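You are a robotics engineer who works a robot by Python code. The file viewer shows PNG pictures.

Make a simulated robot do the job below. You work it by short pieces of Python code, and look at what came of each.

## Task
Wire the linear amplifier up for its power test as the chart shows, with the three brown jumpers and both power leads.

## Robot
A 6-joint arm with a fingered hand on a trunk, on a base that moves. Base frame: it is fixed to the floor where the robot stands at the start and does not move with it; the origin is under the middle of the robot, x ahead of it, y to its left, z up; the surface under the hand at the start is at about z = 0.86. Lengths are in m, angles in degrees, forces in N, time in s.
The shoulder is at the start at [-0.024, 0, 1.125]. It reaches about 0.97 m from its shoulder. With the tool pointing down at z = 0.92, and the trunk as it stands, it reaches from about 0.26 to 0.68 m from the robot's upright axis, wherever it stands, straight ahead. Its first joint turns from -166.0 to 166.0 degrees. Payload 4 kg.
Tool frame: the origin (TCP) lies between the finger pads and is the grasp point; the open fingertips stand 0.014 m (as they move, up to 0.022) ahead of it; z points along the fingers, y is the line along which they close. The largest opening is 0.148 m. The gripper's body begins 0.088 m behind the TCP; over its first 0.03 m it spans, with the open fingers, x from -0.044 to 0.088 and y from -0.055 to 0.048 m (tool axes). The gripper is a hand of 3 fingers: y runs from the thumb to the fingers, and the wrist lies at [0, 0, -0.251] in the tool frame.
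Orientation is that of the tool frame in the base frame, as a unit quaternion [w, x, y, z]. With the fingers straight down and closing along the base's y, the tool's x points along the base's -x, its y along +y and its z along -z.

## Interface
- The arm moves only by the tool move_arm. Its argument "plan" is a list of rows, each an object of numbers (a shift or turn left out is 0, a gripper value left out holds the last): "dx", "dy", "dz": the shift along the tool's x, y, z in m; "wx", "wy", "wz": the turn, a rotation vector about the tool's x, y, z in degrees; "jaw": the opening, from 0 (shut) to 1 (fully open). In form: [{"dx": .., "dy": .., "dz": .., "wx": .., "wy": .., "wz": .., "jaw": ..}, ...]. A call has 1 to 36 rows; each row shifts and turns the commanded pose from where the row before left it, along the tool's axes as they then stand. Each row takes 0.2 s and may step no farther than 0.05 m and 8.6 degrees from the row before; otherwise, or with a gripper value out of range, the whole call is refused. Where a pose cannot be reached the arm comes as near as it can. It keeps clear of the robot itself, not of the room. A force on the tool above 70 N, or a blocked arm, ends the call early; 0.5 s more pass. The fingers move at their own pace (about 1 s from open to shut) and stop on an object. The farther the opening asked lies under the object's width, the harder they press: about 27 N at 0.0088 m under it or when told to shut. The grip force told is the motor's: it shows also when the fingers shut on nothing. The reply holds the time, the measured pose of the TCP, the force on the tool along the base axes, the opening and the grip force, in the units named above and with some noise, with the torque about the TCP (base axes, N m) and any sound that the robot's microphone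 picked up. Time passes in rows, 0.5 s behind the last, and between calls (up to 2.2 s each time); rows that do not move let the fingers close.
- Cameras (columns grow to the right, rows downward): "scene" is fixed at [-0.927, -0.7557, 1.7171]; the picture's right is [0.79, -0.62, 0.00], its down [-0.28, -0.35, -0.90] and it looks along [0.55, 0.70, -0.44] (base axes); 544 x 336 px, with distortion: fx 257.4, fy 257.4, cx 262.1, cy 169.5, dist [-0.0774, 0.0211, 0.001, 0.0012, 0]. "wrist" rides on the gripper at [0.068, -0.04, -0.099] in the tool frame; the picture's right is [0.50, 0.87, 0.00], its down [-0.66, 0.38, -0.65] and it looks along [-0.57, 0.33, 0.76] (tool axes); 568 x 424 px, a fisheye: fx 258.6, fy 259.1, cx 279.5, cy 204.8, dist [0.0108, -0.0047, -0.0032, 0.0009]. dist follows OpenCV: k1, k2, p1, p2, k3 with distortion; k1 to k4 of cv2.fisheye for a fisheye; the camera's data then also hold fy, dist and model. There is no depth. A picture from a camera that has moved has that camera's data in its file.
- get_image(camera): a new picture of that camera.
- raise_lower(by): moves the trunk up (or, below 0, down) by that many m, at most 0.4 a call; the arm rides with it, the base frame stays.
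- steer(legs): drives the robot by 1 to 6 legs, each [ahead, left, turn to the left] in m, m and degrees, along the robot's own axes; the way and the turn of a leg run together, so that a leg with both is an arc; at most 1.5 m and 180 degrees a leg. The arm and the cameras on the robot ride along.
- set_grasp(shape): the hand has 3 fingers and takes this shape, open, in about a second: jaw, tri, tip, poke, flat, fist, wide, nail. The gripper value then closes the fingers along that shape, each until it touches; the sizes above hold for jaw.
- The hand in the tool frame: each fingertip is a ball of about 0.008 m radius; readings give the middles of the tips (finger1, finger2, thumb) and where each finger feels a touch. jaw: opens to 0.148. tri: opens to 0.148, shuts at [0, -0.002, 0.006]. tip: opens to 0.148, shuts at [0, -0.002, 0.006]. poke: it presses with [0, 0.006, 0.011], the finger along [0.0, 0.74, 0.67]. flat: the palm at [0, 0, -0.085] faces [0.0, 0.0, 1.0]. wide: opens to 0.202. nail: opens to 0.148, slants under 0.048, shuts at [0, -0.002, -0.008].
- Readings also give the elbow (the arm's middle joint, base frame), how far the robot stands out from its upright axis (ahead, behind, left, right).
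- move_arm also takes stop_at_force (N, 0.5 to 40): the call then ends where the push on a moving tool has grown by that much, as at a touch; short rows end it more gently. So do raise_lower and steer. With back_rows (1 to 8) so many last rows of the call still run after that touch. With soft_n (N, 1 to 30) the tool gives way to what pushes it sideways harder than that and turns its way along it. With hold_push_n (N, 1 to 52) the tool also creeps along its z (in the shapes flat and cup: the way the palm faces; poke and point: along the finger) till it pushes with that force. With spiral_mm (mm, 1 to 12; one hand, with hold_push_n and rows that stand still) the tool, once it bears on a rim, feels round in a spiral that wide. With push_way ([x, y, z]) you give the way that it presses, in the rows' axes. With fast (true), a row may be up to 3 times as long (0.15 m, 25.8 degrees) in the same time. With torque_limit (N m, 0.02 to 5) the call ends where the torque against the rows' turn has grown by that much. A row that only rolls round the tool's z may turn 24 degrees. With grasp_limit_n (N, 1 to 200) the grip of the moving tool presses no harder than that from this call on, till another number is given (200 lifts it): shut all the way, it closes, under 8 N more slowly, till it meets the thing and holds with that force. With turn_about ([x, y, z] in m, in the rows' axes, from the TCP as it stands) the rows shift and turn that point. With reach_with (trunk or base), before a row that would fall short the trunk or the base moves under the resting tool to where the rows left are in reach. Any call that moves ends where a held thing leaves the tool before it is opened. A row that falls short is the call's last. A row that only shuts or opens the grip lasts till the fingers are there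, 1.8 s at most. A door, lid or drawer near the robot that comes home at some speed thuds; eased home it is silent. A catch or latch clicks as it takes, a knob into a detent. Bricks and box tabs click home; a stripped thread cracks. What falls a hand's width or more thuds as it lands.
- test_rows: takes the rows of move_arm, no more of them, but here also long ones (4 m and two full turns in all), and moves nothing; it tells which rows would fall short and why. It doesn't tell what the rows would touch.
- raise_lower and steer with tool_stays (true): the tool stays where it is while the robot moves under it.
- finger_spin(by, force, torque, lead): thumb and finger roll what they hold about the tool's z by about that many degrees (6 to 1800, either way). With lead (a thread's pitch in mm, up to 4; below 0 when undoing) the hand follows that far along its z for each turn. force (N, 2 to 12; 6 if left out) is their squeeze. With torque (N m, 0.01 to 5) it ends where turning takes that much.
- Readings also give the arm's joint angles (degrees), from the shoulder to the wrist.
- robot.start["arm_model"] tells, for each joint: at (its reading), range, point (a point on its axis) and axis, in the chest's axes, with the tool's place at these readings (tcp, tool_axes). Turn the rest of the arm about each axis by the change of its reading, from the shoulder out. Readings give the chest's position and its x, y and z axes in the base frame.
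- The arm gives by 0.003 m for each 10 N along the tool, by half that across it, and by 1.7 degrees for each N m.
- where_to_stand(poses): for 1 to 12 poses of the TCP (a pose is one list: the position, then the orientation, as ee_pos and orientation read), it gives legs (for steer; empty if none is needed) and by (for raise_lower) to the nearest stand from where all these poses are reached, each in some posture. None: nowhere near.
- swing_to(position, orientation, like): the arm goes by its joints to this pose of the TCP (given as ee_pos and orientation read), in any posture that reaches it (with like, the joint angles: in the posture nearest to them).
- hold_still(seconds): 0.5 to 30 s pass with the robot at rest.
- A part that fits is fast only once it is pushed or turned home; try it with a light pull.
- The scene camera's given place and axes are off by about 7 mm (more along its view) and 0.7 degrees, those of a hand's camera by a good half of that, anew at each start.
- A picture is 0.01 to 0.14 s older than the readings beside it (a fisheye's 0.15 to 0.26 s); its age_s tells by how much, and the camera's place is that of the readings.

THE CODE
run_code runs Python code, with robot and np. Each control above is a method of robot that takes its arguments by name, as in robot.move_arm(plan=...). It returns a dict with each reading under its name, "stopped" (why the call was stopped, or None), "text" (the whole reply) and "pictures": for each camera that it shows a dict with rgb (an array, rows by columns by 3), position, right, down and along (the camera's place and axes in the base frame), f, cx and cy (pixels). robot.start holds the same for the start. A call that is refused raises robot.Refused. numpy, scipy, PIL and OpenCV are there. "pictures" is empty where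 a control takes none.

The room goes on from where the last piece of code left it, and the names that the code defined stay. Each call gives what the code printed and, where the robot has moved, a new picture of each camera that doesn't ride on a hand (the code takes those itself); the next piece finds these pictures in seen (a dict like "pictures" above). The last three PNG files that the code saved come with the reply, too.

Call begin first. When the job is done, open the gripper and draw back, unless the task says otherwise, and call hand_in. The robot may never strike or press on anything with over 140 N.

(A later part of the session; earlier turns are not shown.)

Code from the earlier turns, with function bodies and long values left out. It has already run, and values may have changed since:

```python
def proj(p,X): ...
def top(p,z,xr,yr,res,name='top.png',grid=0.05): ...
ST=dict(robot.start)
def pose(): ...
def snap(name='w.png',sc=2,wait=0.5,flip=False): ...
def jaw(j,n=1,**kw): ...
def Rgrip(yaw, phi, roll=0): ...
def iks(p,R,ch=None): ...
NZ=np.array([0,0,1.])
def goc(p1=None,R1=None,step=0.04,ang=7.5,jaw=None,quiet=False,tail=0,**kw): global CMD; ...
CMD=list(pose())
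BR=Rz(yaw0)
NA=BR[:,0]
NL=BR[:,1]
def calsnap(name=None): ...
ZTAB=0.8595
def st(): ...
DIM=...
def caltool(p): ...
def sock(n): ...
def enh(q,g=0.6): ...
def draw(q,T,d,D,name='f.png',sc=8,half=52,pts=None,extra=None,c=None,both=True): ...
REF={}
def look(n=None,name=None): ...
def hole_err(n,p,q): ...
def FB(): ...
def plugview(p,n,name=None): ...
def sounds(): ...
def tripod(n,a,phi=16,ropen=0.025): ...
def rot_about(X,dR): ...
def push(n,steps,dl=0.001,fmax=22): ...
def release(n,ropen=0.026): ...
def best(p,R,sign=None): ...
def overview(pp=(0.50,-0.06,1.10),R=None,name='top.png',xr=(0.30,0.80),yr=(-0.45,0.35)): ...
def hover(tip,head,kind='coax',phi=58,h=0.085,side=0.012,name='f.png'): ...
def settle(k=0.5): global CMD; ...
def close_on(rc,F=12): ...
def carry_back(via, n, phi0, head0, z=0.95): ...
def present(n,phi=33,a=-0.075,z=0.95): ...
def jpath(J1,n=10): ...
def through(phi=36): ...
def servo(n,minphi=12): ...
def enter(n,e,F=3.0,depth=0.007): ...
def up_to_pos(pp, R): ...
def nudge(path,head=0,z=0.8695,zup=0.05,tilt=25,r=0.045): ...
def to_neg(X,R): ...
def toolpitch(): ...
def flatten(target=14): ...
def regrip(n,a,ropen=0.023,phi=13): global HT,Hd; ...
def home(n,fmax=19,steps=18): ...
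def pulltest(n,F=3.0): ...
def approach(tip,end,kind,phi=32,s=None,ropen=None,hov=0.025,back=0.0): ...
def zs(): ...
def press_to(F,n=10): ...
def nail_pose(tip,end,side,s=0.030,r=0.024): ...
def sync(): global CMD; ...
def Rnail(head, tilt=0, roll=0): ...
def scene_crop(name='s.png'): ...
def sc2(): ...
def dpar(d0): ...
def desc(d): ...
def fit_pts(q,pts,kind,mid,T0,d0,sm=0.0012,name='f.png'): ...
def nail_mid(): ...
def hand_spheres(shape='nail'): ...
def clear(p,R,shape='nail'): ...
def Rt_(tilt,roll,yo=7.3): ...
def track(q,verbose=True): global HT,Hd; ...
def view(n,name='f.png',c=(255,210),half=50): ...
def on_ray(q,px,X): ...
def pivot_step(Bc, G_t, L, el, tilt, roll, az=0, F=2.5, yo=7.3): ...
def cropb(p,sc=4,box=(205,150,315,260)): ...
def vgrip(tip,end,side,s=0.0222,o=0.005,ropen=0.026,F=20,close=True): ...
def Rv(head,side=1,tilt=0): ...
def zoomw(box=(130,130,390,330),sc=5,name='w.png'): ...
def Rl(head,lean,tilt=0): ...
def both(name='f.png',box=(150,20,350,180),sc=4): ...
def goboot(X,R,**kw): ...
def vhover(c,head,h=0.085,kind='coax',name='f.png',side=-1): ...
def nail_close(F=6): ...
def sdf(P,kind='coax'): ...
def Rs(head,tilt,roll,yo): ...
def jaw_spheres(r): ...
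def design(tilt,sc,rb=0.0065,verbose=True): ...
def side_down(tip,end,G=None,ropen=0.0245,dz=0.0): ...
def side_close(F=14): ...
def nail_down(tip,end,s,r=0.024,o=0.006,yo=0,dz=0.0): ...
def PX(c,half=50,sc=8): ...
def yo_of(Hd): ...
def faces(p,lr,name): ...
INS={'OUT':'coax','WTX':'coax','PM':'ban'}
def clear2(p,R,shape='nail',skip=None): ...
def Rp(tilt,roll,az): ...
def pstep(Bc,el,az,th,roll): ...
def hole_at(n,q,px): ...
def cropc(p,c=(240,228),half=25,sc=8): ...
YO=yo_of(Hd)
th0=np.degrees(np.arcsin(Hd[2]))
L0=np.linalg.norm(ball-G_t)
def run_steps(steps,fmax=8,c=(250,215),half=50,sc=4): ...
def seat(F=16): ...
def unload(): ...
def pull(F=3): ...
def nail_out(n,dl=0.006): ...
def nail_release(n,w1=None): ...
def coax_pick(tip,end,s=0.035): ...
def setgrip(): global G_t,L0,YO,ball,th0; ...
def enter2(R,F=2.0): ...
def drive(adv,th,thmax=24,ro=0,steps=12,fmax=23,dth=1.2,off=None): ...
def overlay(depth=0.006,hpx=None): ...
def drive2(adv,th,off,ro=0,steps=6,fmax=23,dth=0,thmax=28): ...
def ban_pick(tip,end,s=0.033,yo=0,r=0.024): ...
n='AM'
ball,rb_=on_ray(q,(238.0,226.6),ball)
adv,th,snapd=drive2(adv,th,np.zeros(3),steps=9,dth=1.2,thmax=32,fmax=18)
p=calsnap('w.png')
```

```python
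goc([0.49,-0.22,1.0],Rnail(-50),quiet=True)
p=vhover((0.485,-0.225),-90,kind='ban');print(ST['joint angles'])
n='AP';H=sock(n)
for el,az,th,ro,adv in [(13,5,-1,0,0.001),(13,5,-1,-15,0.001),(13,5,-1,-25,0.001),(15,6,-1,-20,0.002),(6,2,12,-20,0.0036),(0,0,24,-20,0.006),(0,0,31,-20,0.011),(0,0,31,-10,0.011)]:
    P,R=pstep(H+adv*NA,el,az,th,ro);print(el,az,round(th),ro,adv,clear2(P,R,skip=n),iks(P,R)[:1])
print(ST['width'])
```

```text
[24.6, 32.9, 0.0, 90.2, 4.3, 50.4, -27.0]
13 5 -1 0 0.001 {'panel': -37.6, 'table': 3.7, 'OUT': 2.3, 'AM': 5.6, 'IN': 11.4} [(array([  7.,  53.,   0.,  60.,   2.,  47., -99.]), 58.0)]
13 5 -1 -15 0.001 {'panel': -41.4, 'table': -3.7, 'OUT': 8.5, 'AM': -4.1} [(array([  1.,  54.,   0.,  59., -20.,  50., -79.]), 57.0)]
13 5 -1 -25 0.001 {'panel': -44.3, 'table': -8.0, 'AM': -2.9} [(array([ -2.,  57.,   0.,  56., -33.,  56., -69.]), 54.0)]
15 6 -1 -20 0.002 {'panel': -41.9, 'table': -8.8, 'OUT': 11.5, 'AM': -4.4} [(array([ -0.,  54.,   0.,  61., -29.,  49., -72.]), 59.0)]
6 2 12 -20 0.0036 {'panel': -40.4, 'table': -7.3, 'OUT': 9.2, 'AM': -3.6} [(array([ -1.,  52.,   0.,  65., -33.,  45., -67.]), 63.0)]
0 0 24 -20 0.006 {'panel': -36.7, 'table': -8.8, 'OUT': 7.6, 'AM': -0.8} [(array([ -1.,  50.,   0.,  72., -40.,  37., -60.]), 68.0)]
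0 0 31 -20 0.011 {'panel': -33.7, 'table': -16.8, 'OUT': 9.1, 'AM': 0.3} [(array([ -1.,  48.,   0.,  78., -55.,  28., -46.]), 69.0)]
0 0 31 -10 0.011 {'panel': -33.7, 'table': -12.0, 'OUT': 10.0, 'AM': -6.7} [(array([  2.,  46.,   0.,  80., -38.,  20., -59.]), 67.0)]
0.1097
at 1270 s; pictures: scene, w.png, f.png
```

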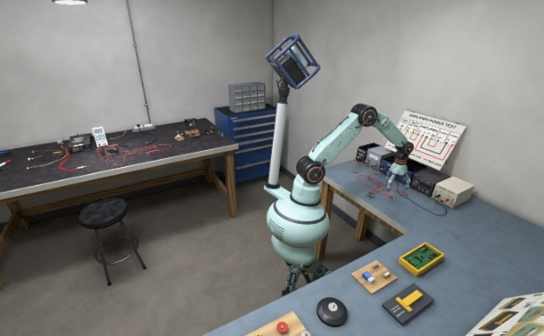

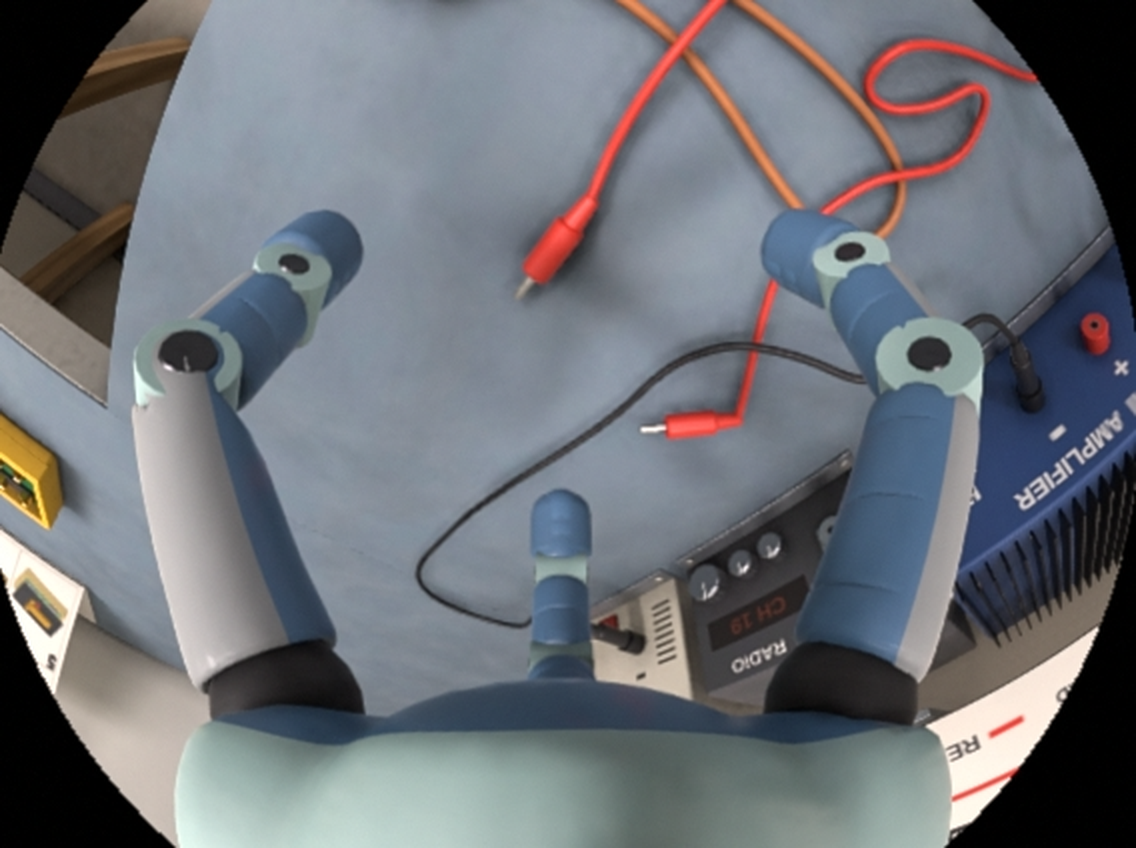

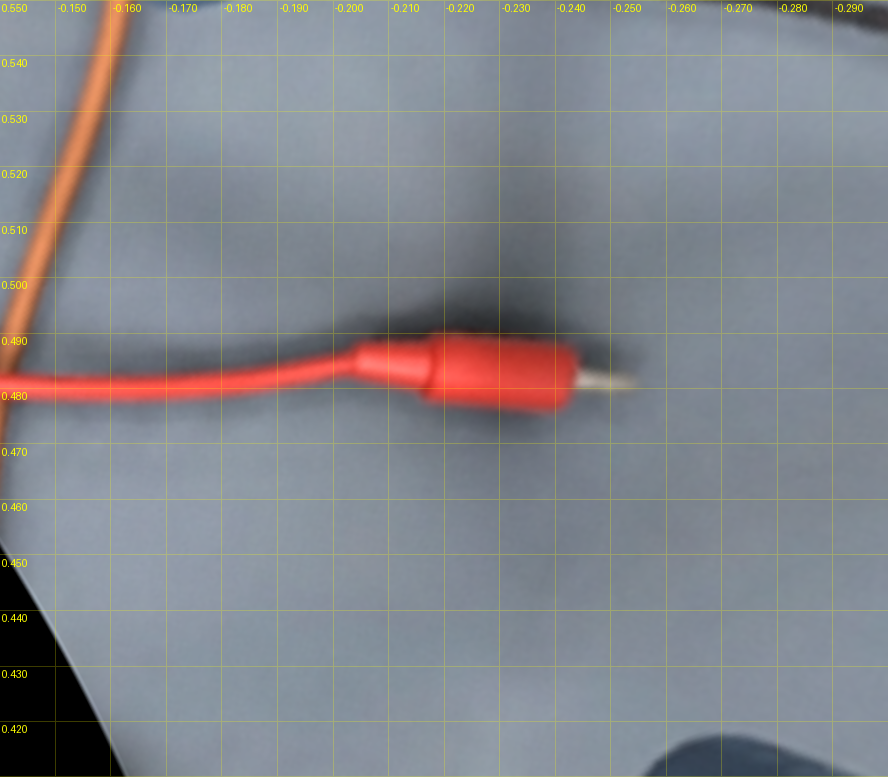

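```python
p=calsnap('w.png')
top(p,ZTAB+DIM['ban']['rb'],(0.41,0.55),(-0.31,-0.15),0.00018,'f.png',0.01)
print(CMD[0],ST['joint angles'],ST['width'])
```

```text
[ 0.485  -0.225   0.9445] [24.6, 32.9, 0.0, 90.2, 4.3, 50.4, -27.0] 0.1097
at 1270 s; pictures: scene, w.png, f.png
```

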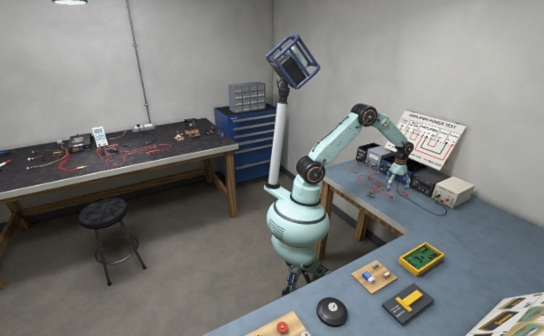

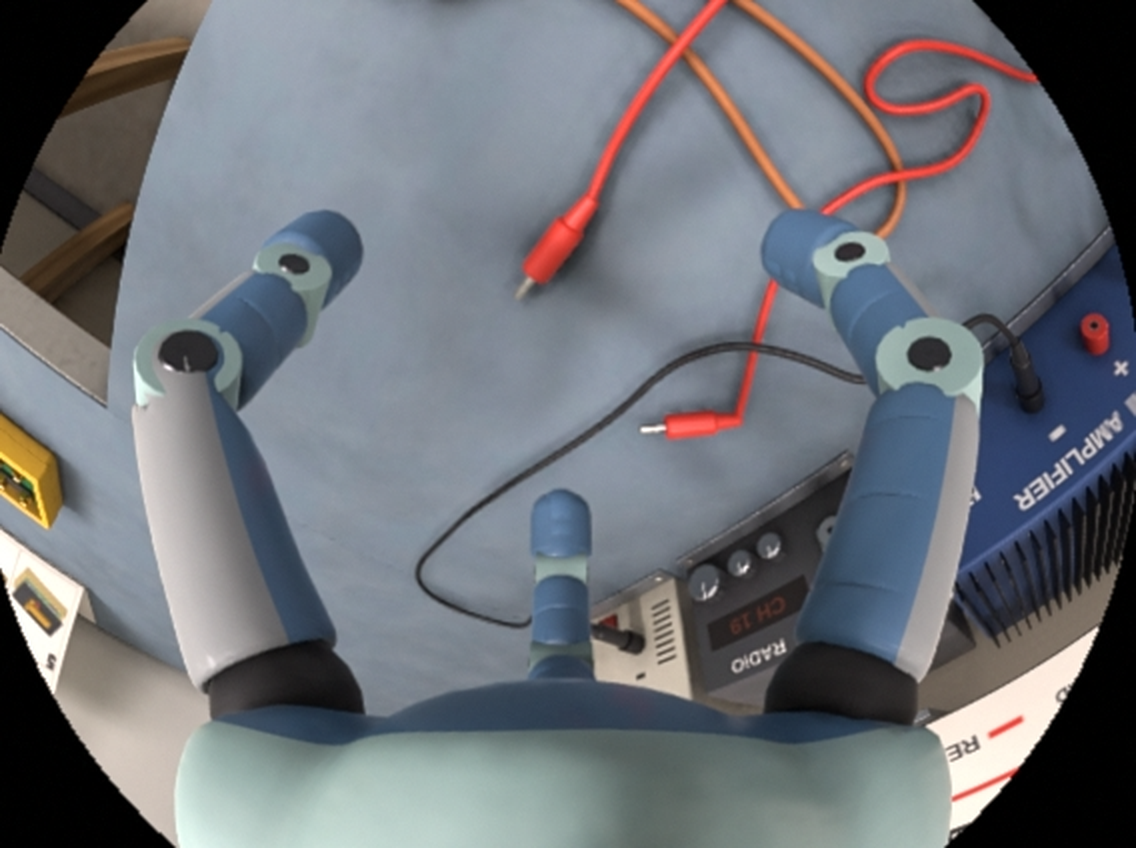

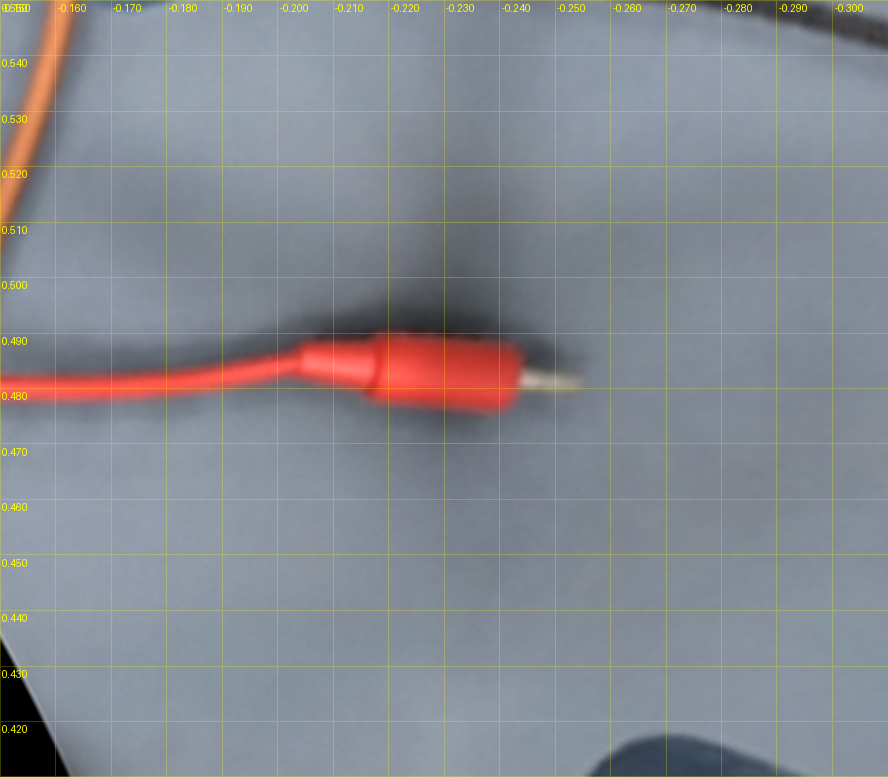

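```python
head=ban_pick((0.481,-0.2545),(0.485,-0.204),s=0.033)
```

```text
t 1279.4 pos [0.4894, -0.2218, 0.86] F [-0.5, 0.2, 1.4] w 0.0323 gf 0.0 J [23.5, 41.4, 0.0, 90.6, 4.8, 41.5, -22.0] stopped in row 26: the force on the tool changed by as much as was ask
   err mm [0. 0. 0.] deg [0. 0. 0.]
head -94.5 off mm [-0.2  0.3  0.5] tips z [0.8677 0.8678 0.8684]
w 0.0323 gf 0.0 r,z [24.3 23.5 23.4] [-7.7 -7.9 -8.3] F [-0.5, 0.2, 1.4] touch [None, [-0.0171, 0.0108, 0.0012], None] pos [0.4894, -0.2218, 0.86] stopped in row 26: the force on the tool changed by as much as was asked; the commanded pose now lies on the row's line, as far along as the tool got 
w 0.014 gf 6.7 r,z [ 7.4 13.6 18.6] [ -9.1 -10.1  -9.4] F [0.4, 0.33, 2.56] touch [[0.0046, -0.0013, -0.0081], [-0.0114, 0.0001, -0.0076], [0.0003, -0.0131, -0.0063]] pos [0.4897, -0.2211, 0.8587]  
w 0.0114 gf 5.8 r,z [ 7.5 10.3 17.4] [ -8.8 -10.2  -8.5] F [0.0, -0.6, 1.5] touch [[0.0027, -0.0009, -0.0079], [-0.0075, -0.0005, -0.0079], [0.0, -0.0121, -0.0075]] pos [0.4897, -0.2209, 0.875]
at 1284 s; pictures: scene, f.png
```

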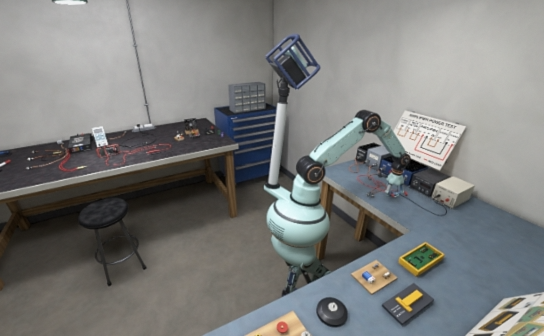

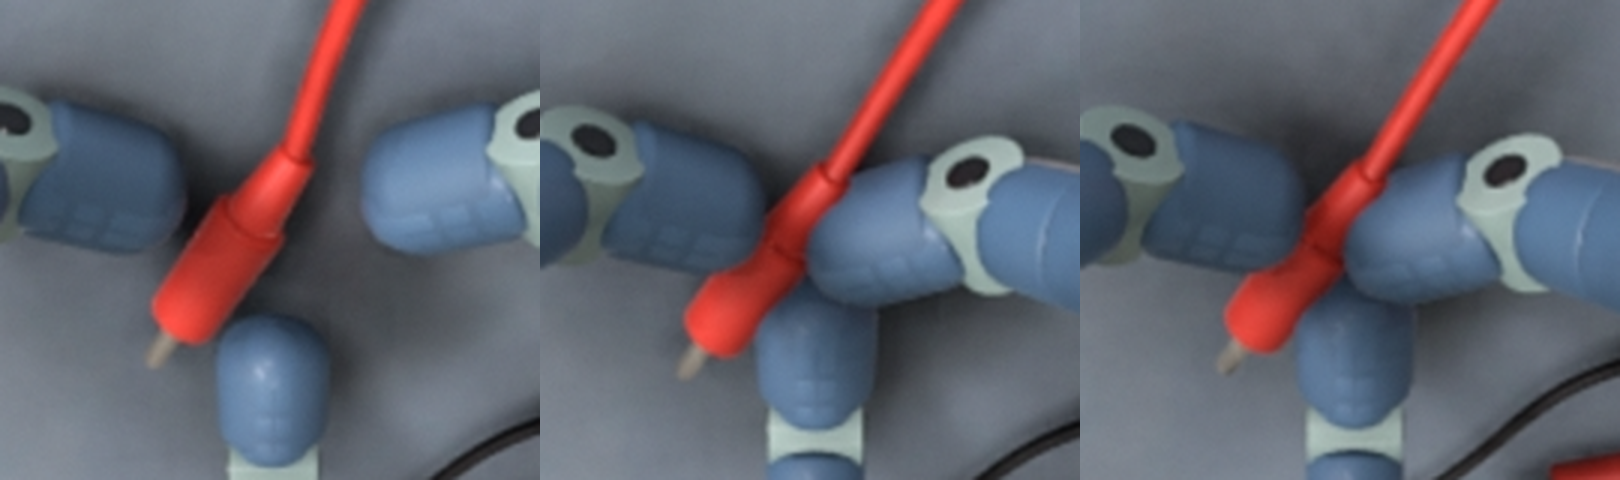

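```python
jaw(0.0,1,grasp_limit_n=10);st()
goc(CMD[0]+[0,0,0.02],quiet=True,step=0.005,tail=1);st()
REF['kind']='ban'
HT=np.array([-0.0322,-0.009,-0.0073]);Hd=np.array([-0.992,-0.12,-0.022]);Hd/=np.linalg.norm(Hd);mid=np.array([0,-0.0052,-0.0066])
p=snap(None);q=caltool(p)
setgrip()
draw(enh(q),HT,Hd,DIM['ban'],'f.png',half=50,sc=8,c=(255,208))
n='AP';H=sock(n)
for ro in (0,-10,-15,-20,-25,-30):
    for (el,az,th,adv) in [(13,5,th0,-0.002),(6,2,12,0.0036),(0,0,24,0.006),(0,0,32,0.015)]:
        P,R=pstep(H+adv*NA,el,az,th,ro);print(ro,el,round(th),clear2(P,R,skip=n))
print(INS)
```

```text
w 0.0105 gf 9.7 r,z [ 6.3 10.3 17.4] [ -8.4 -10.2  -8.5] F [-0.05, 0.35, 0.05] touch [[0.0026, -0.0011, -0.0082], [-0.0074, 0.0004, -0.007], [-0.0001, -0.0119, -0.0077]] pos [0.4898, -0.2209, 0.8749]  
w 0.0096 gf 10.1 r,z [ 5.3 10.3 16.6] [ -8.5 -10.2  -8.3] F [0.8, -0.3, 0.1] touch [[0.0043, -0.0014, -0.0077], [-0.007, 0.0, -0.0071], [0.0002, -0.0122, -0.0081]] pos [0.4888, -0.2218, 0.8959]  
0 13 -1 {'panel': 4.6, 'table': 23.1, 'AM': -2.9}
0 6 12 {'panel': 2.0, 'table': 24.0, 'AM': -0.3}
0 0 24 {'panel': 2.9, 'table': 24.6, 'AM': 2.3}
0 0 32 {'panel': 0.3, 'table': 21.4, 'AM': 2.2}
-10 13 -1 {'panel': 3.5, 'table': 20.4, 'OUT': 10.1, 'AM': 1.8}
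-10 6 12 {'panel': 1.5, 'table': 21.3, 'AM': 4.8}
-10 0 24 {'panel': 2.9, 'table': 22.0, 'AM': 7.0}
-10 0 32 {'panel': 0.3, 'table': 18.8, 'AM': 7.2}
-15 13 -1 {'panel': 2.8, 'table': 19.0, 'OUT': 7.0, 'AM': 4.0}
-15 6 12 {'panel': 1.2, 'table': 20.1, 'OUT': 9.9, 'AM': 6.5}
-15 0 24 {'panel': 2.9, 'table': 20.8, 'OUT': 11.9, 'AM': 9.1}
-15 0 32 {'panel': 0.3, 'table': 17.6, 'AM': 9.4}
-20 13 -1 {'panel': 2.1, 'table': 17.7, 'OUT': 3.3, 'AM': 5.8}
-20 6 12 {'panel': 0.8, 'table': 18.8, 'OUT': 6.2, 'AM': 8.7}
-20 0 24 {'panel': 2.9, 'table': 19.7, 'OUT': 8.7, 'AM': 11.5}
-20 0 32 {'panel': 0.3, 'table': 16.6, 'OUT': 10.0, 'AM': 11.8}
-25 13 -1 {'panel': 1.3, 'table': 16.3, 'OUT': -0.1, 'AM': 7.9}
-25 6 12 {'panel': 0.4, 'table': 17.7, 'OUT': 2.7, 'AM': 11.1}
-25 0 24 {'panel': 2.9, 'table': 18.7, 'OUT': 4.7}
-25 0 32 {'panel': 0.3, 'table': 15.8, 'OUT': 6.6}
-30 13 -1 {'panel': 0.5, 'table': 15.0, 'OUT': -2.9, 'AM': 10.4}
-30 6 12 {'panel': 0.0, 'table': 16.6, 'OUT': -1.5}
-30 0 24 {'panel': 2.9, 'table': 17.9, 'OUT': 0.7}
-30 0 32 {'panel': 0.3, 'table': 15.0, 'OUT': 2.4}
{'OUT': 'coax', 'WTX': 'coax', 'PM': 'ban', 'WANT': 'coax', 'DL': 'coax', 'AM': 'ban'}
at 1287 s; pictures: scene, f.png
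```

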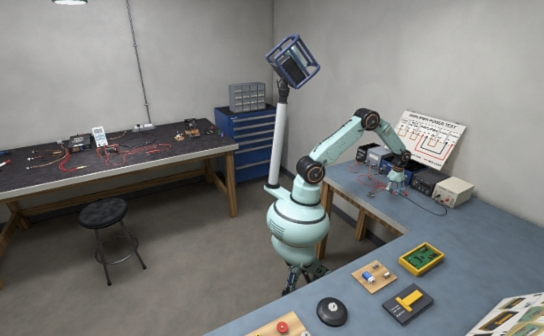

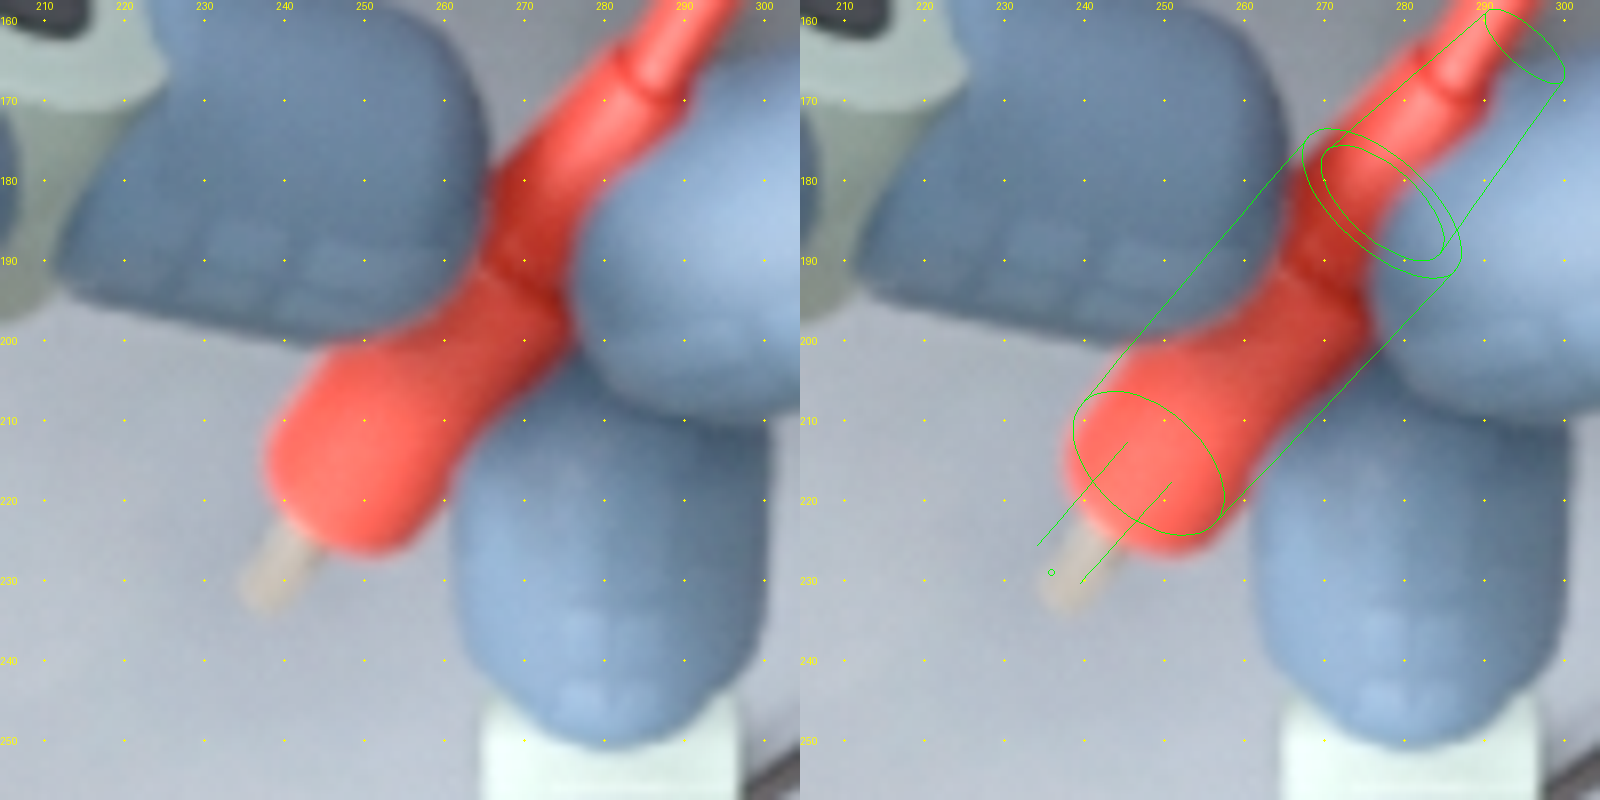

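```python
print(DIM)
print(nail_mid())
```

```text
{'coax': {'Lp': 0.011, 'Lb': 0.0217, 'Lo': 0.0202, 'rp': 0.0015, 'rb': 0.0086, 'r1': 0.005, 'r2': 0.0029}, 'ban': {'Lp': 0.0125, 'Lb': 0.025, 'Lo': 0.013, 'rp': 0.0019, 'rb': 0.0057, 'r1': 0.0044, 'r2': 0.0028}}
[-0.0004 -0.0065 -0.0077]
at 1287 s; pictures: none, as the robot has not moved
```

```python
f_=PX((255,208),50,8)
pts={'tip':f_([(262,598)]),'pin':f_([(262,550),(308,572)]),'bar':f_([(285,410),(305,378),(458,490),(500,420),(545,370)]),'front':f_([(265,460),(290,520),(380,556),(430,533)]),'boot':f_([(540,118),(590,70)]),'endc':f_([(655,75)])}
mid=np.array([0,-0.0056,-0.0068])
T1,d1=fit_pts(q,pts,'ban',mid,HT,Hd,sm=0.0004)
```

```text
tip [-35.6  -7.1  -6. ] d [-0.999 -0.031  0.019] theta(from tip plane) 1.1 azim -178.2 pinch s=35.6 off [-0.   0.4 -0.2] res [ 0.2 -1.2  0.3 -0.8 -0.6 -0.9  0.8 -1.3 -0.6  0.6  0.7  0.8 -2.6 -0.1  0.3  0.2 -0.3 -0.   1.  -0.4]
at 1287 s; pictures: f.png
```

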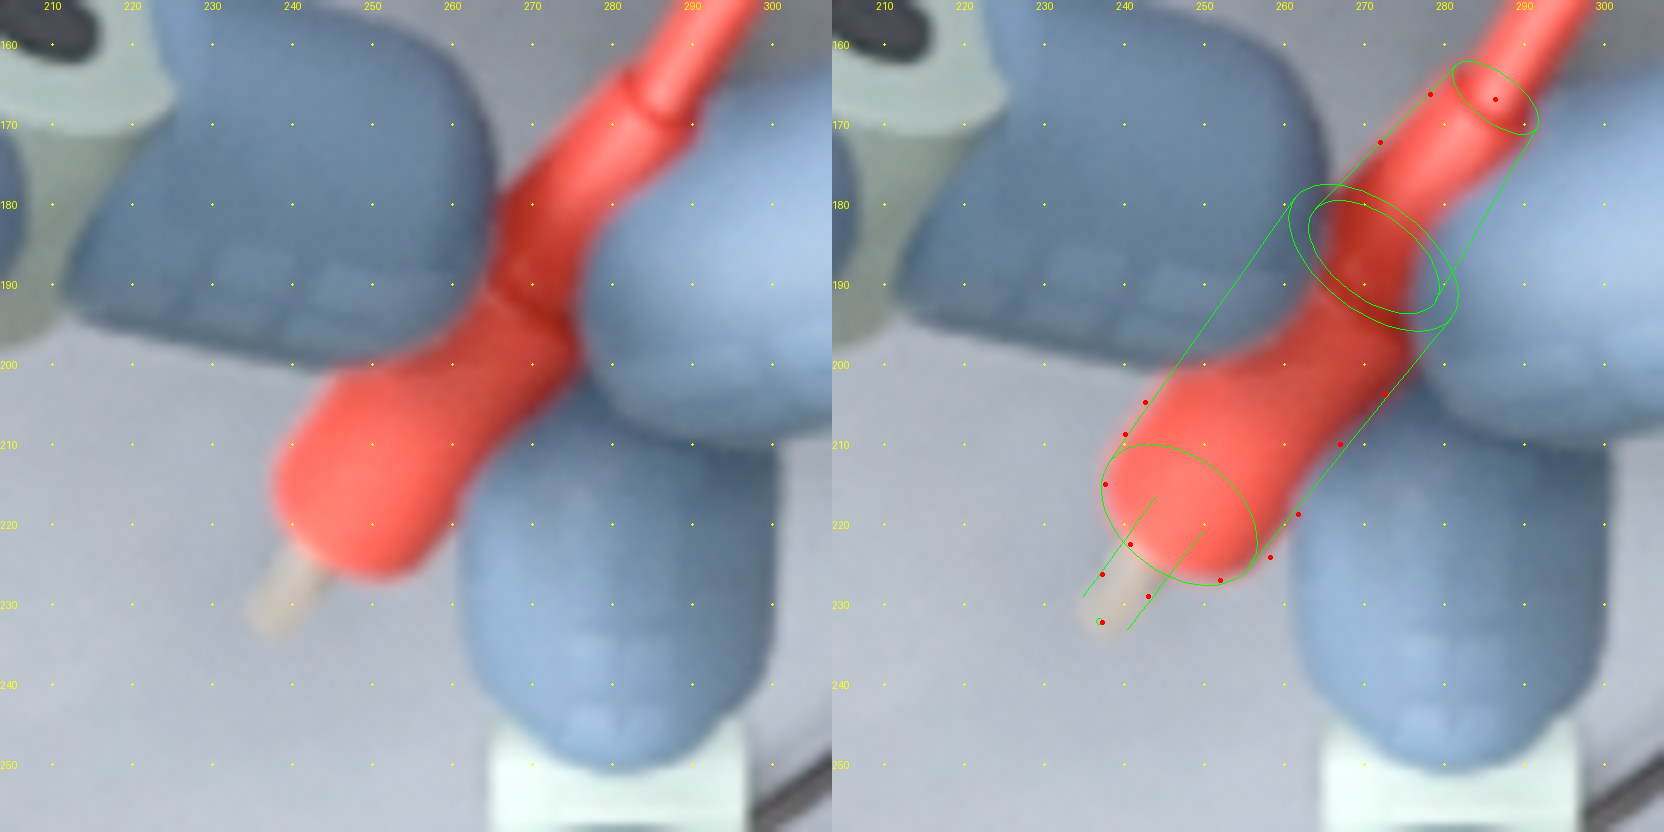

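```python
HT,Hd=T1,d1;setgrip();print(YO,th0,L0,H)
for ro in (-12,-15,-18,-20):
    for (el,az,th,adv) in [(13,5,th0,-0.002),(6,2,12,0.0036),(0,0,24,0.006),(0,0,32,0.015)]:
        P,R=pstep(H+adv*NA,el,az,th,ro);print(ro,el,round(th),clear2(P,R,skip=n))
ro=-17
P,R=pstep(H-0.014*NA-0.002*NZ,13,5,th0,ro)
goc(np.array([0.52,-0.19,0.905]),Rnail(-60),quiet=True,step=0.012,ang=4,tail=1);st()
goc(np.array([0.57,-0.13,0.905]),Rnail(-15),quiet=True,step=0.012,ang=4,tail=1);st()
p=calsnap('w.png');print(P,ST['joint angles'])
```

```text
1.778651365011117 1.061324323988173 0.03374542656164278 [ 0.711  -0.0894  0.9018]
-12 13 1 {'panel': 4.8, 'table': 17.8, 'OUT': 11.7, 'AM': 3.5}
-12 6 12 {'panel': 1.5, 'table': 20.3, 'AM': 6.0}
-12 0 24 {'panel': 3.2, 'table': 21.5, 'AM': 7.9}
-12 0 32 {'panel': 0.8, 'table': 18.4, 'AM': 7.6}
-15 13 1 {'panel': 4.4, 'table': 16.9, 'OUT': 9.9, 'AM': 5.2}
-15 6 12 {'panel': 1.3, 'table': 19.3, 'AM': 7.0}
-15 0 24 {'panel': 3.2, 'table': 20.6, 'AM': 9.0}
-15 0 32 {'panel': 0.8, 'table': 17.6, 'AM': 8.8}
-18 13 1 {'panel': 4.0, 'table': 15.9, 'OUT': 7.9, 'AM': 6.1}
-18 6 12 {'panel': 1.1, 'table': 18.4, 'OUT': 10.1, 'AM': 8.1}
-18 0 24 {'panel': 3.2, 'table': 19.7, 'AM': 10.2}
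-18 0 32 {'panel': 0.8, 'table': 16.8, 'AM': 10.0}
-20 13 1 {'panel': 3.7, 'table': 15.3, 'OUT': 6.4, 'AM': 6.8}
-20 6 12 {'panel': 1.0, 'table': 17.9, 'OUT': 8.7, 'AM': 8.9}
-20 0 24 {'panel': 3.2, 'table': 19.2, 'OUT': 11.0, 'AM': 11.1}
-20 0 32 {'panel': 0.8, 'table': 16.3, 'AM': 10.9}
w 0.0096 gf 10.0 r,z [ 6.5 10.5 16.6] [-9.2 -9.2 -8.3] F [-0.2, 0.0, -0.6] touch [[0.0031, -0.0018, -0.0082], [-0.0068, 0.0006, -0.0078], [-0.0001, -0.0125, -0.0082]] pos [0.5187, -0.1902, 0.9037]  
w 0.0097 gf 10.3 r,z [ 6.5 10.5 16.6] [-9.2 -9.2 -8.3] F [0.2, 0.2, -0.2] touch [[0.0038, -0.0006, -0.0079], [-0.0067, -0.0004, -0.0067], [0.0005, -0.0113, -0.008]] pos [0.5698, -0.1309, 0.9047]  
[ 0.6666 -0.0804  0.8844] [12.5, 42.5, 0.0, 78.0, 1.8, 51.8, -88.4]
at 1292 s; pictures: scene, w.png
```

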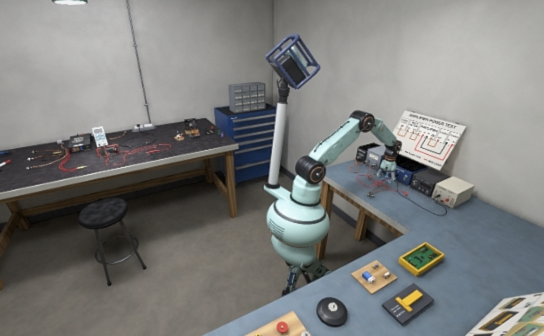

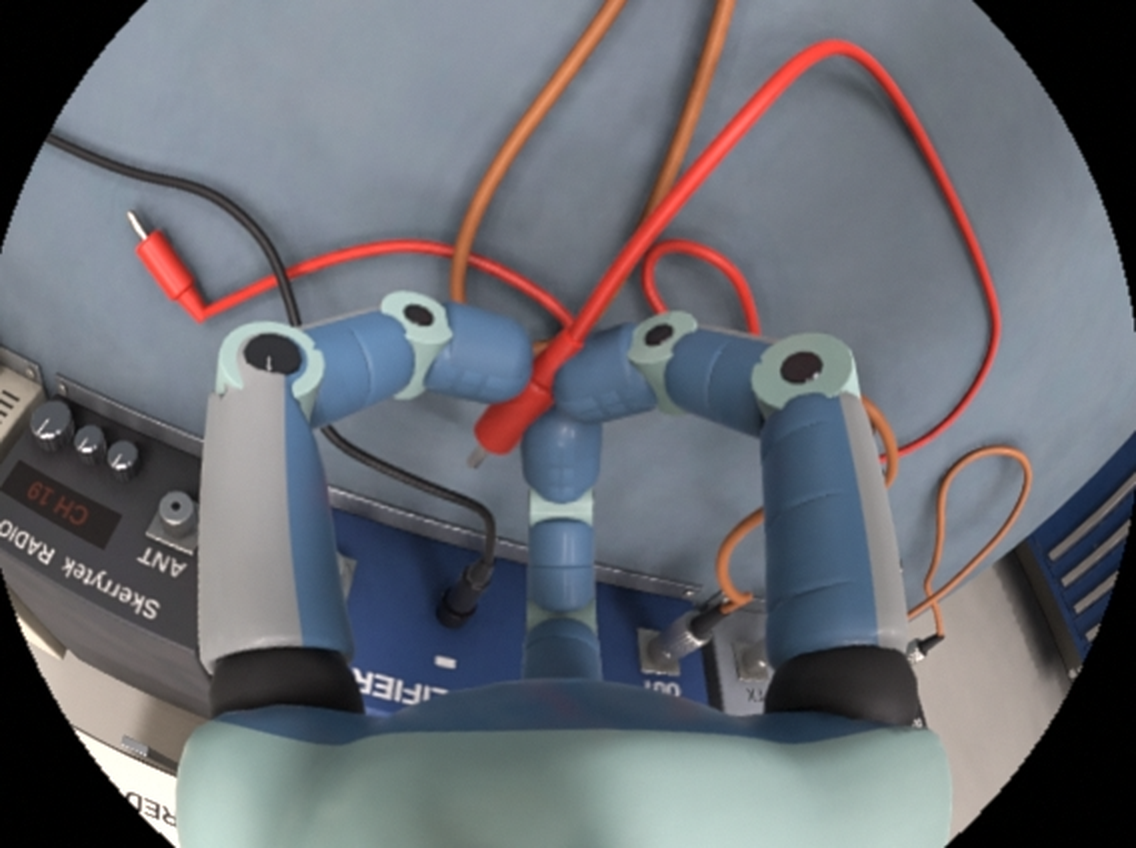

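```python
goc(P-0.05*NA+[0,0,0.012],R,quiet=True,step=0.01,ang=3,tail=1);st();print(clear2(*pose(),skip=n))
goc(P-0.02*NA,R,quiet=True,step=0.006,ang=3,tail=1,stop_at_force=4);print(clear2(*pose(),skip=n))
goc(P,R,quiet=True,step=0.004,tail=1,stop_at_force=3);settle(0.5);st();print(clear2(*pose(),skip=n),ST['joint angles'])
p=snap(None);q=caltool(p);pp,R_=CMD
draw(enh(q),HT,Hd,DIM['ban'],'f.png',half=50,sc=8,c=(255,208),extra=[R_.T@(sock(n)-pp)])
```

```text
w 0.0088 gf 9.6 r,z [ 5.4 10.5 16.6] [-9.2 -9.  -8.3] F [0.2, 0.5, 0.0] touch [[0.0017, 0.0006, -0.0079], None, [-0.0006, -0.0111, -0.0086]] pos [0.6159, -0.0712, 0.8958]  
{'panel': 67.8, 'table': 25.3}
{'panel': 36.0, 'table': 13.7, 'OUT': 10.2, 'AM': 11.1}
w 0.0087 gf 9.4 r,z [ 6.1 10.5 16.6] [-9.1 -9.  -8.3] F [-0.4, -0.04, -0.16] touch [[0.0011, 0.0008, -0.0083], None, [-0.0007, -0.0106, -0.008]] pos [0.6647, -0.0799, 0.8839]  
{'panel': 18.2, 'table': 13.0, 'OUT': 6.7, 'AM': 5.5} [0.2, 50.2, 0.0, 69.1, -27.2, 43.4, -66.9]
at 1299 s; pictures: scene, f.png
```

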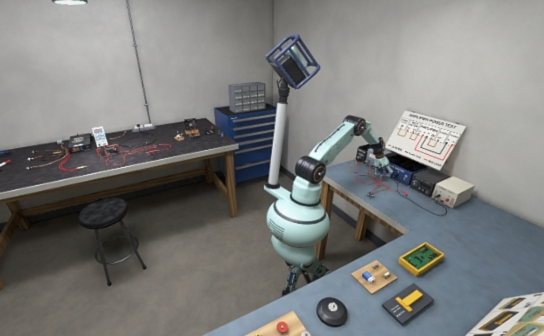

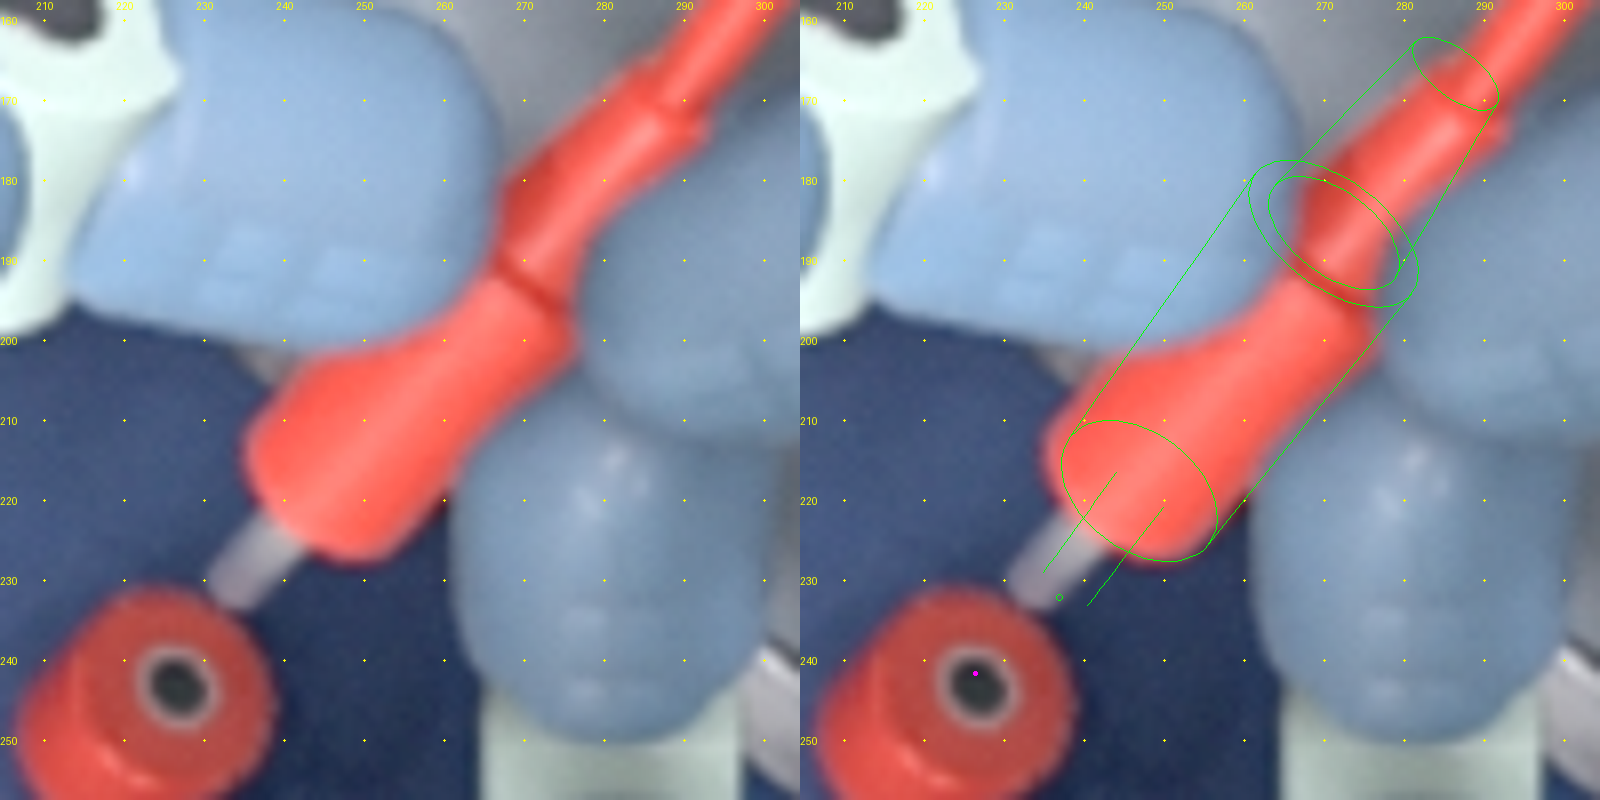

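```python
f_=PX((255,208),50,8)
pts={'tip':f_([(226,597)]),'pin':f_([(235,538),(280,572)]),'bar':f_([(270,400),(295,372),(440,490),(490,430),(545,375)]),'front':f_([(245,460),(270,520),(360,562),(410,535)]),'boot':f_([(545,143),(600,92)]),'endc':f_([(672,98)])}
T1,d1=fit_pts(q,pts,'ban',mid,HT,Hd,sm=0.0004,name='g.png')
HT,Hd=T1,d1;setgrip();print(YO,th0,L0)
H=hole_at(n,q,f_([(178,688)])[0]);print((H-sock(n))@BR*1000)
ball,rb_=on_ray(q,f_([(232,586)])[0],ball);print(ball)
P,R=pstep(H-0.014*NA-0.002*NZ,13,5,th0,ro)
goc(H-0.006*(R@rb_)-R@ball,R,quiet=True,step=0.002,ang=1,tail=1,stop_at_force=2);settle(0.4);st()
p,q=view(n,c=(235,228),half=25)
```

```text
tip [-36.1  -9.6  -6.5] d [-0.994 -0.11   0.007] theta(from tip plane) 0.4 azim -173.7 pinch s=36.4 off [ 0.  -0.1 -0. ] res [ 0.2 -1.5 -0.2 -0.2 -1.1 -0.8  0.2 -0.7 -0.4  1.   1.   0.2 -3.9  0.5  0.   0.1 -0.4  0.  -0.1 -0.1]
6.336557428191142 0.42407847832740203 0.034462735588428904
[0.     0.7308 0.8577]
[-0.0346 -0.0095 -0.0069]
w 0.0087 gf 10.2 r,z [ 6.1 10.5 16.6] [-9.1 -9.  -8.3] F [0.08, -0.17, -0.18] touch [[0.0006, 0.0013, -0.0082], None, [-0.0008, -0.0103, -0.0082]] pos [0.6757, -0.0824, 0.89]
at 1302 s; pictures: scene, g.png, f.png
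```

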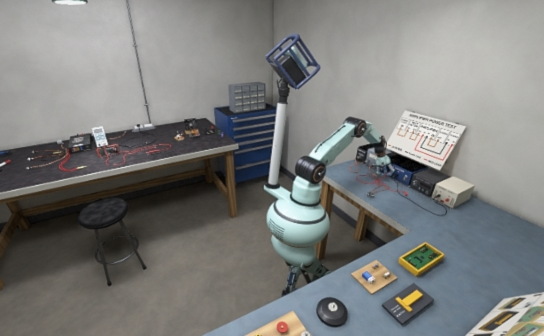

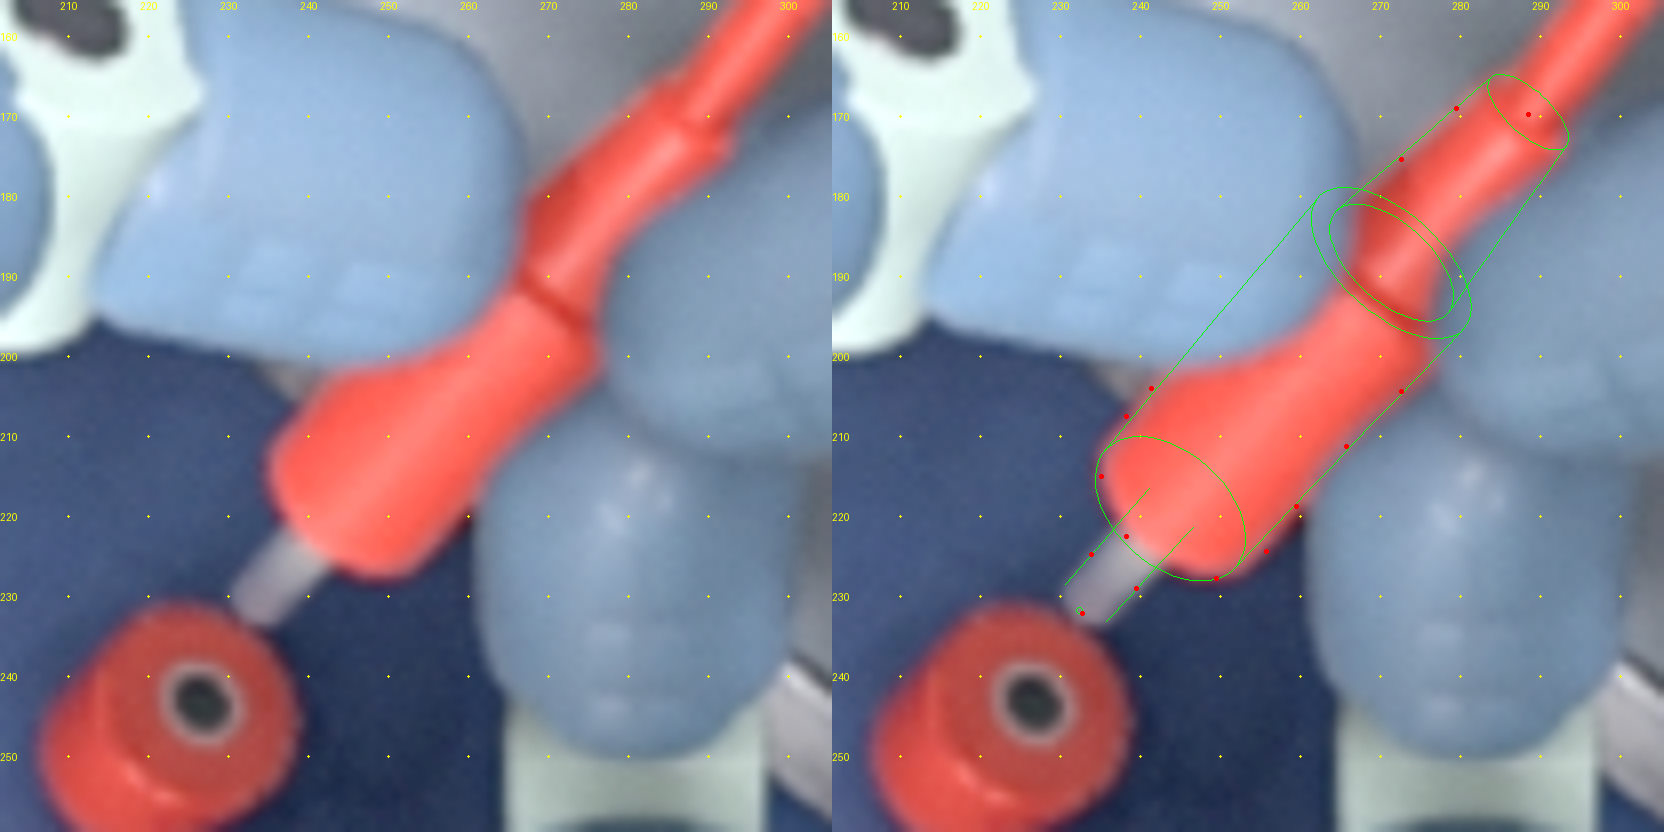

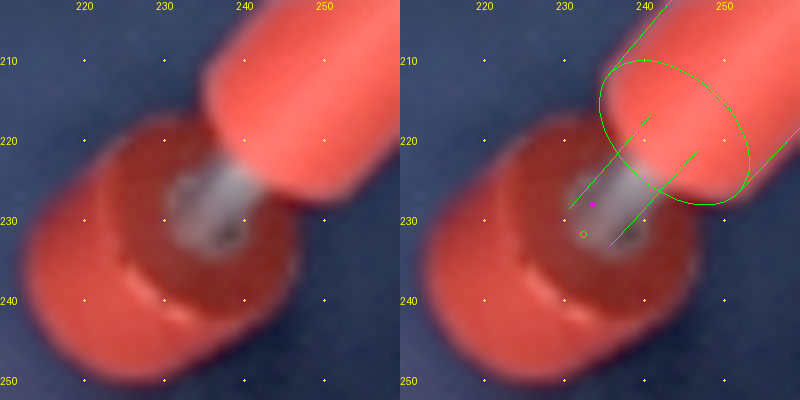

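```python
H0=H.copy();H=hole_at(n,q,(235.2,229.4));print((H-H0)@BR*1000)
enter2(R)
```

```text
[-0.      0.4959 -0.8941]
[-0.3  0.6 -0.4] [ 0.2471  0.0445 -0.1641]
t 1306.3 pos [0.6785, -0.0834, 0.8853] F [-1.1, 0.3, -0.2] w 0.0087 gf 9.6 J [0.4, 52.8, 0.0, 63.0, -25.3, 47.3, -74.0] stopped in row 5: the force on the tool changed by as much as was aske
   err mm [0. 0. 0.] deg [0. 0. 0.]
[-1.2 -0.3  0.1] [-0.266  -1.4482 -0.3057]
w 0.0087 gf 10.1 r,z [ 6.1  9.4 16.6] [-9.1 -9.9 -8.3] F [-1.24, -0.1, 0.06] touch [[0.0011, 0.0018, -0.0082], None, [-0.0006, -0.0109, -0.0089]] pos [0.6785, -0.0834, 0.8853]  
{'panel': 6.2, 'table': 15.1, 'OUT': 5.6, 'AM': 4.8} [0.4, 52.8, 0.0, 63.0, -25.3, 47.3, -74.0]
at 1307 s; pictures: scene, f.png
```

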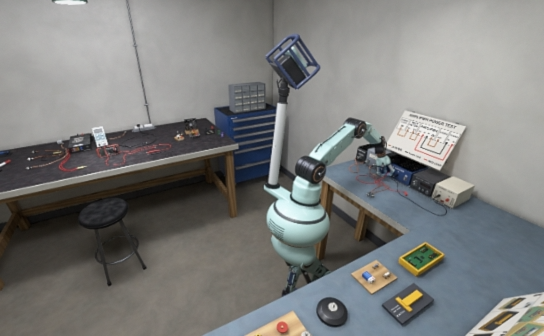

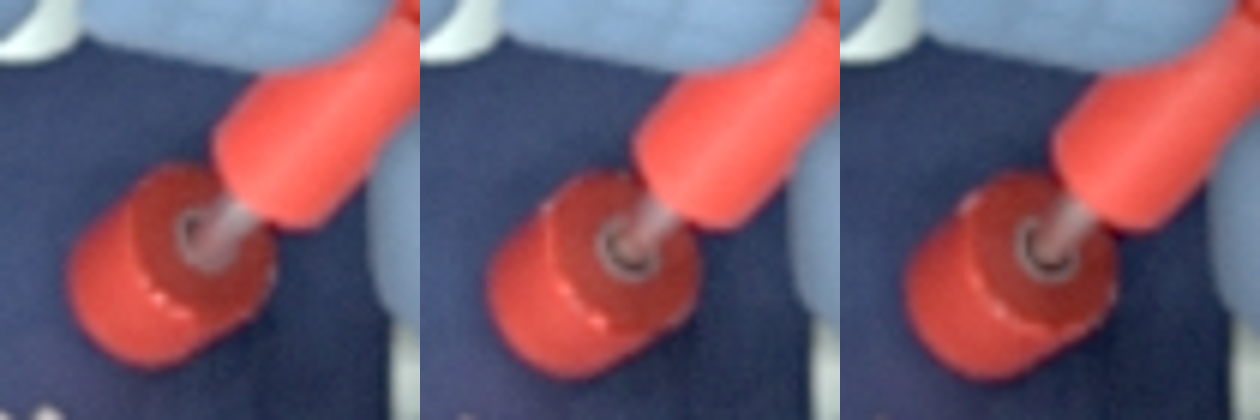

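```python
p=snap(None);q=caltool(p);pp,R_=CMD
draw(enh(q),HT,Hd,DIM['ban'],'f.png',half=18,sc=20,c=(236,228),extra=[R_.T@(H-pp)])
for nm,v in (('NA',NA),('NL',NL),('NZ',NZ)):
    print(nm,proj(q,ball+0.001*R_.T@v)-proj(q,ball))
print(proj(q,ball),(pose()[0]-CMD[0])@BR*1000)
```

```text
NA [-0.8195  0.6126]
NL [1.3706 1.184 ]
NZ [-0.8799  1.261 ]
[233.5  230.75] [0. 0. 0.]
at 1307 s; pictures: scene, f.png
```

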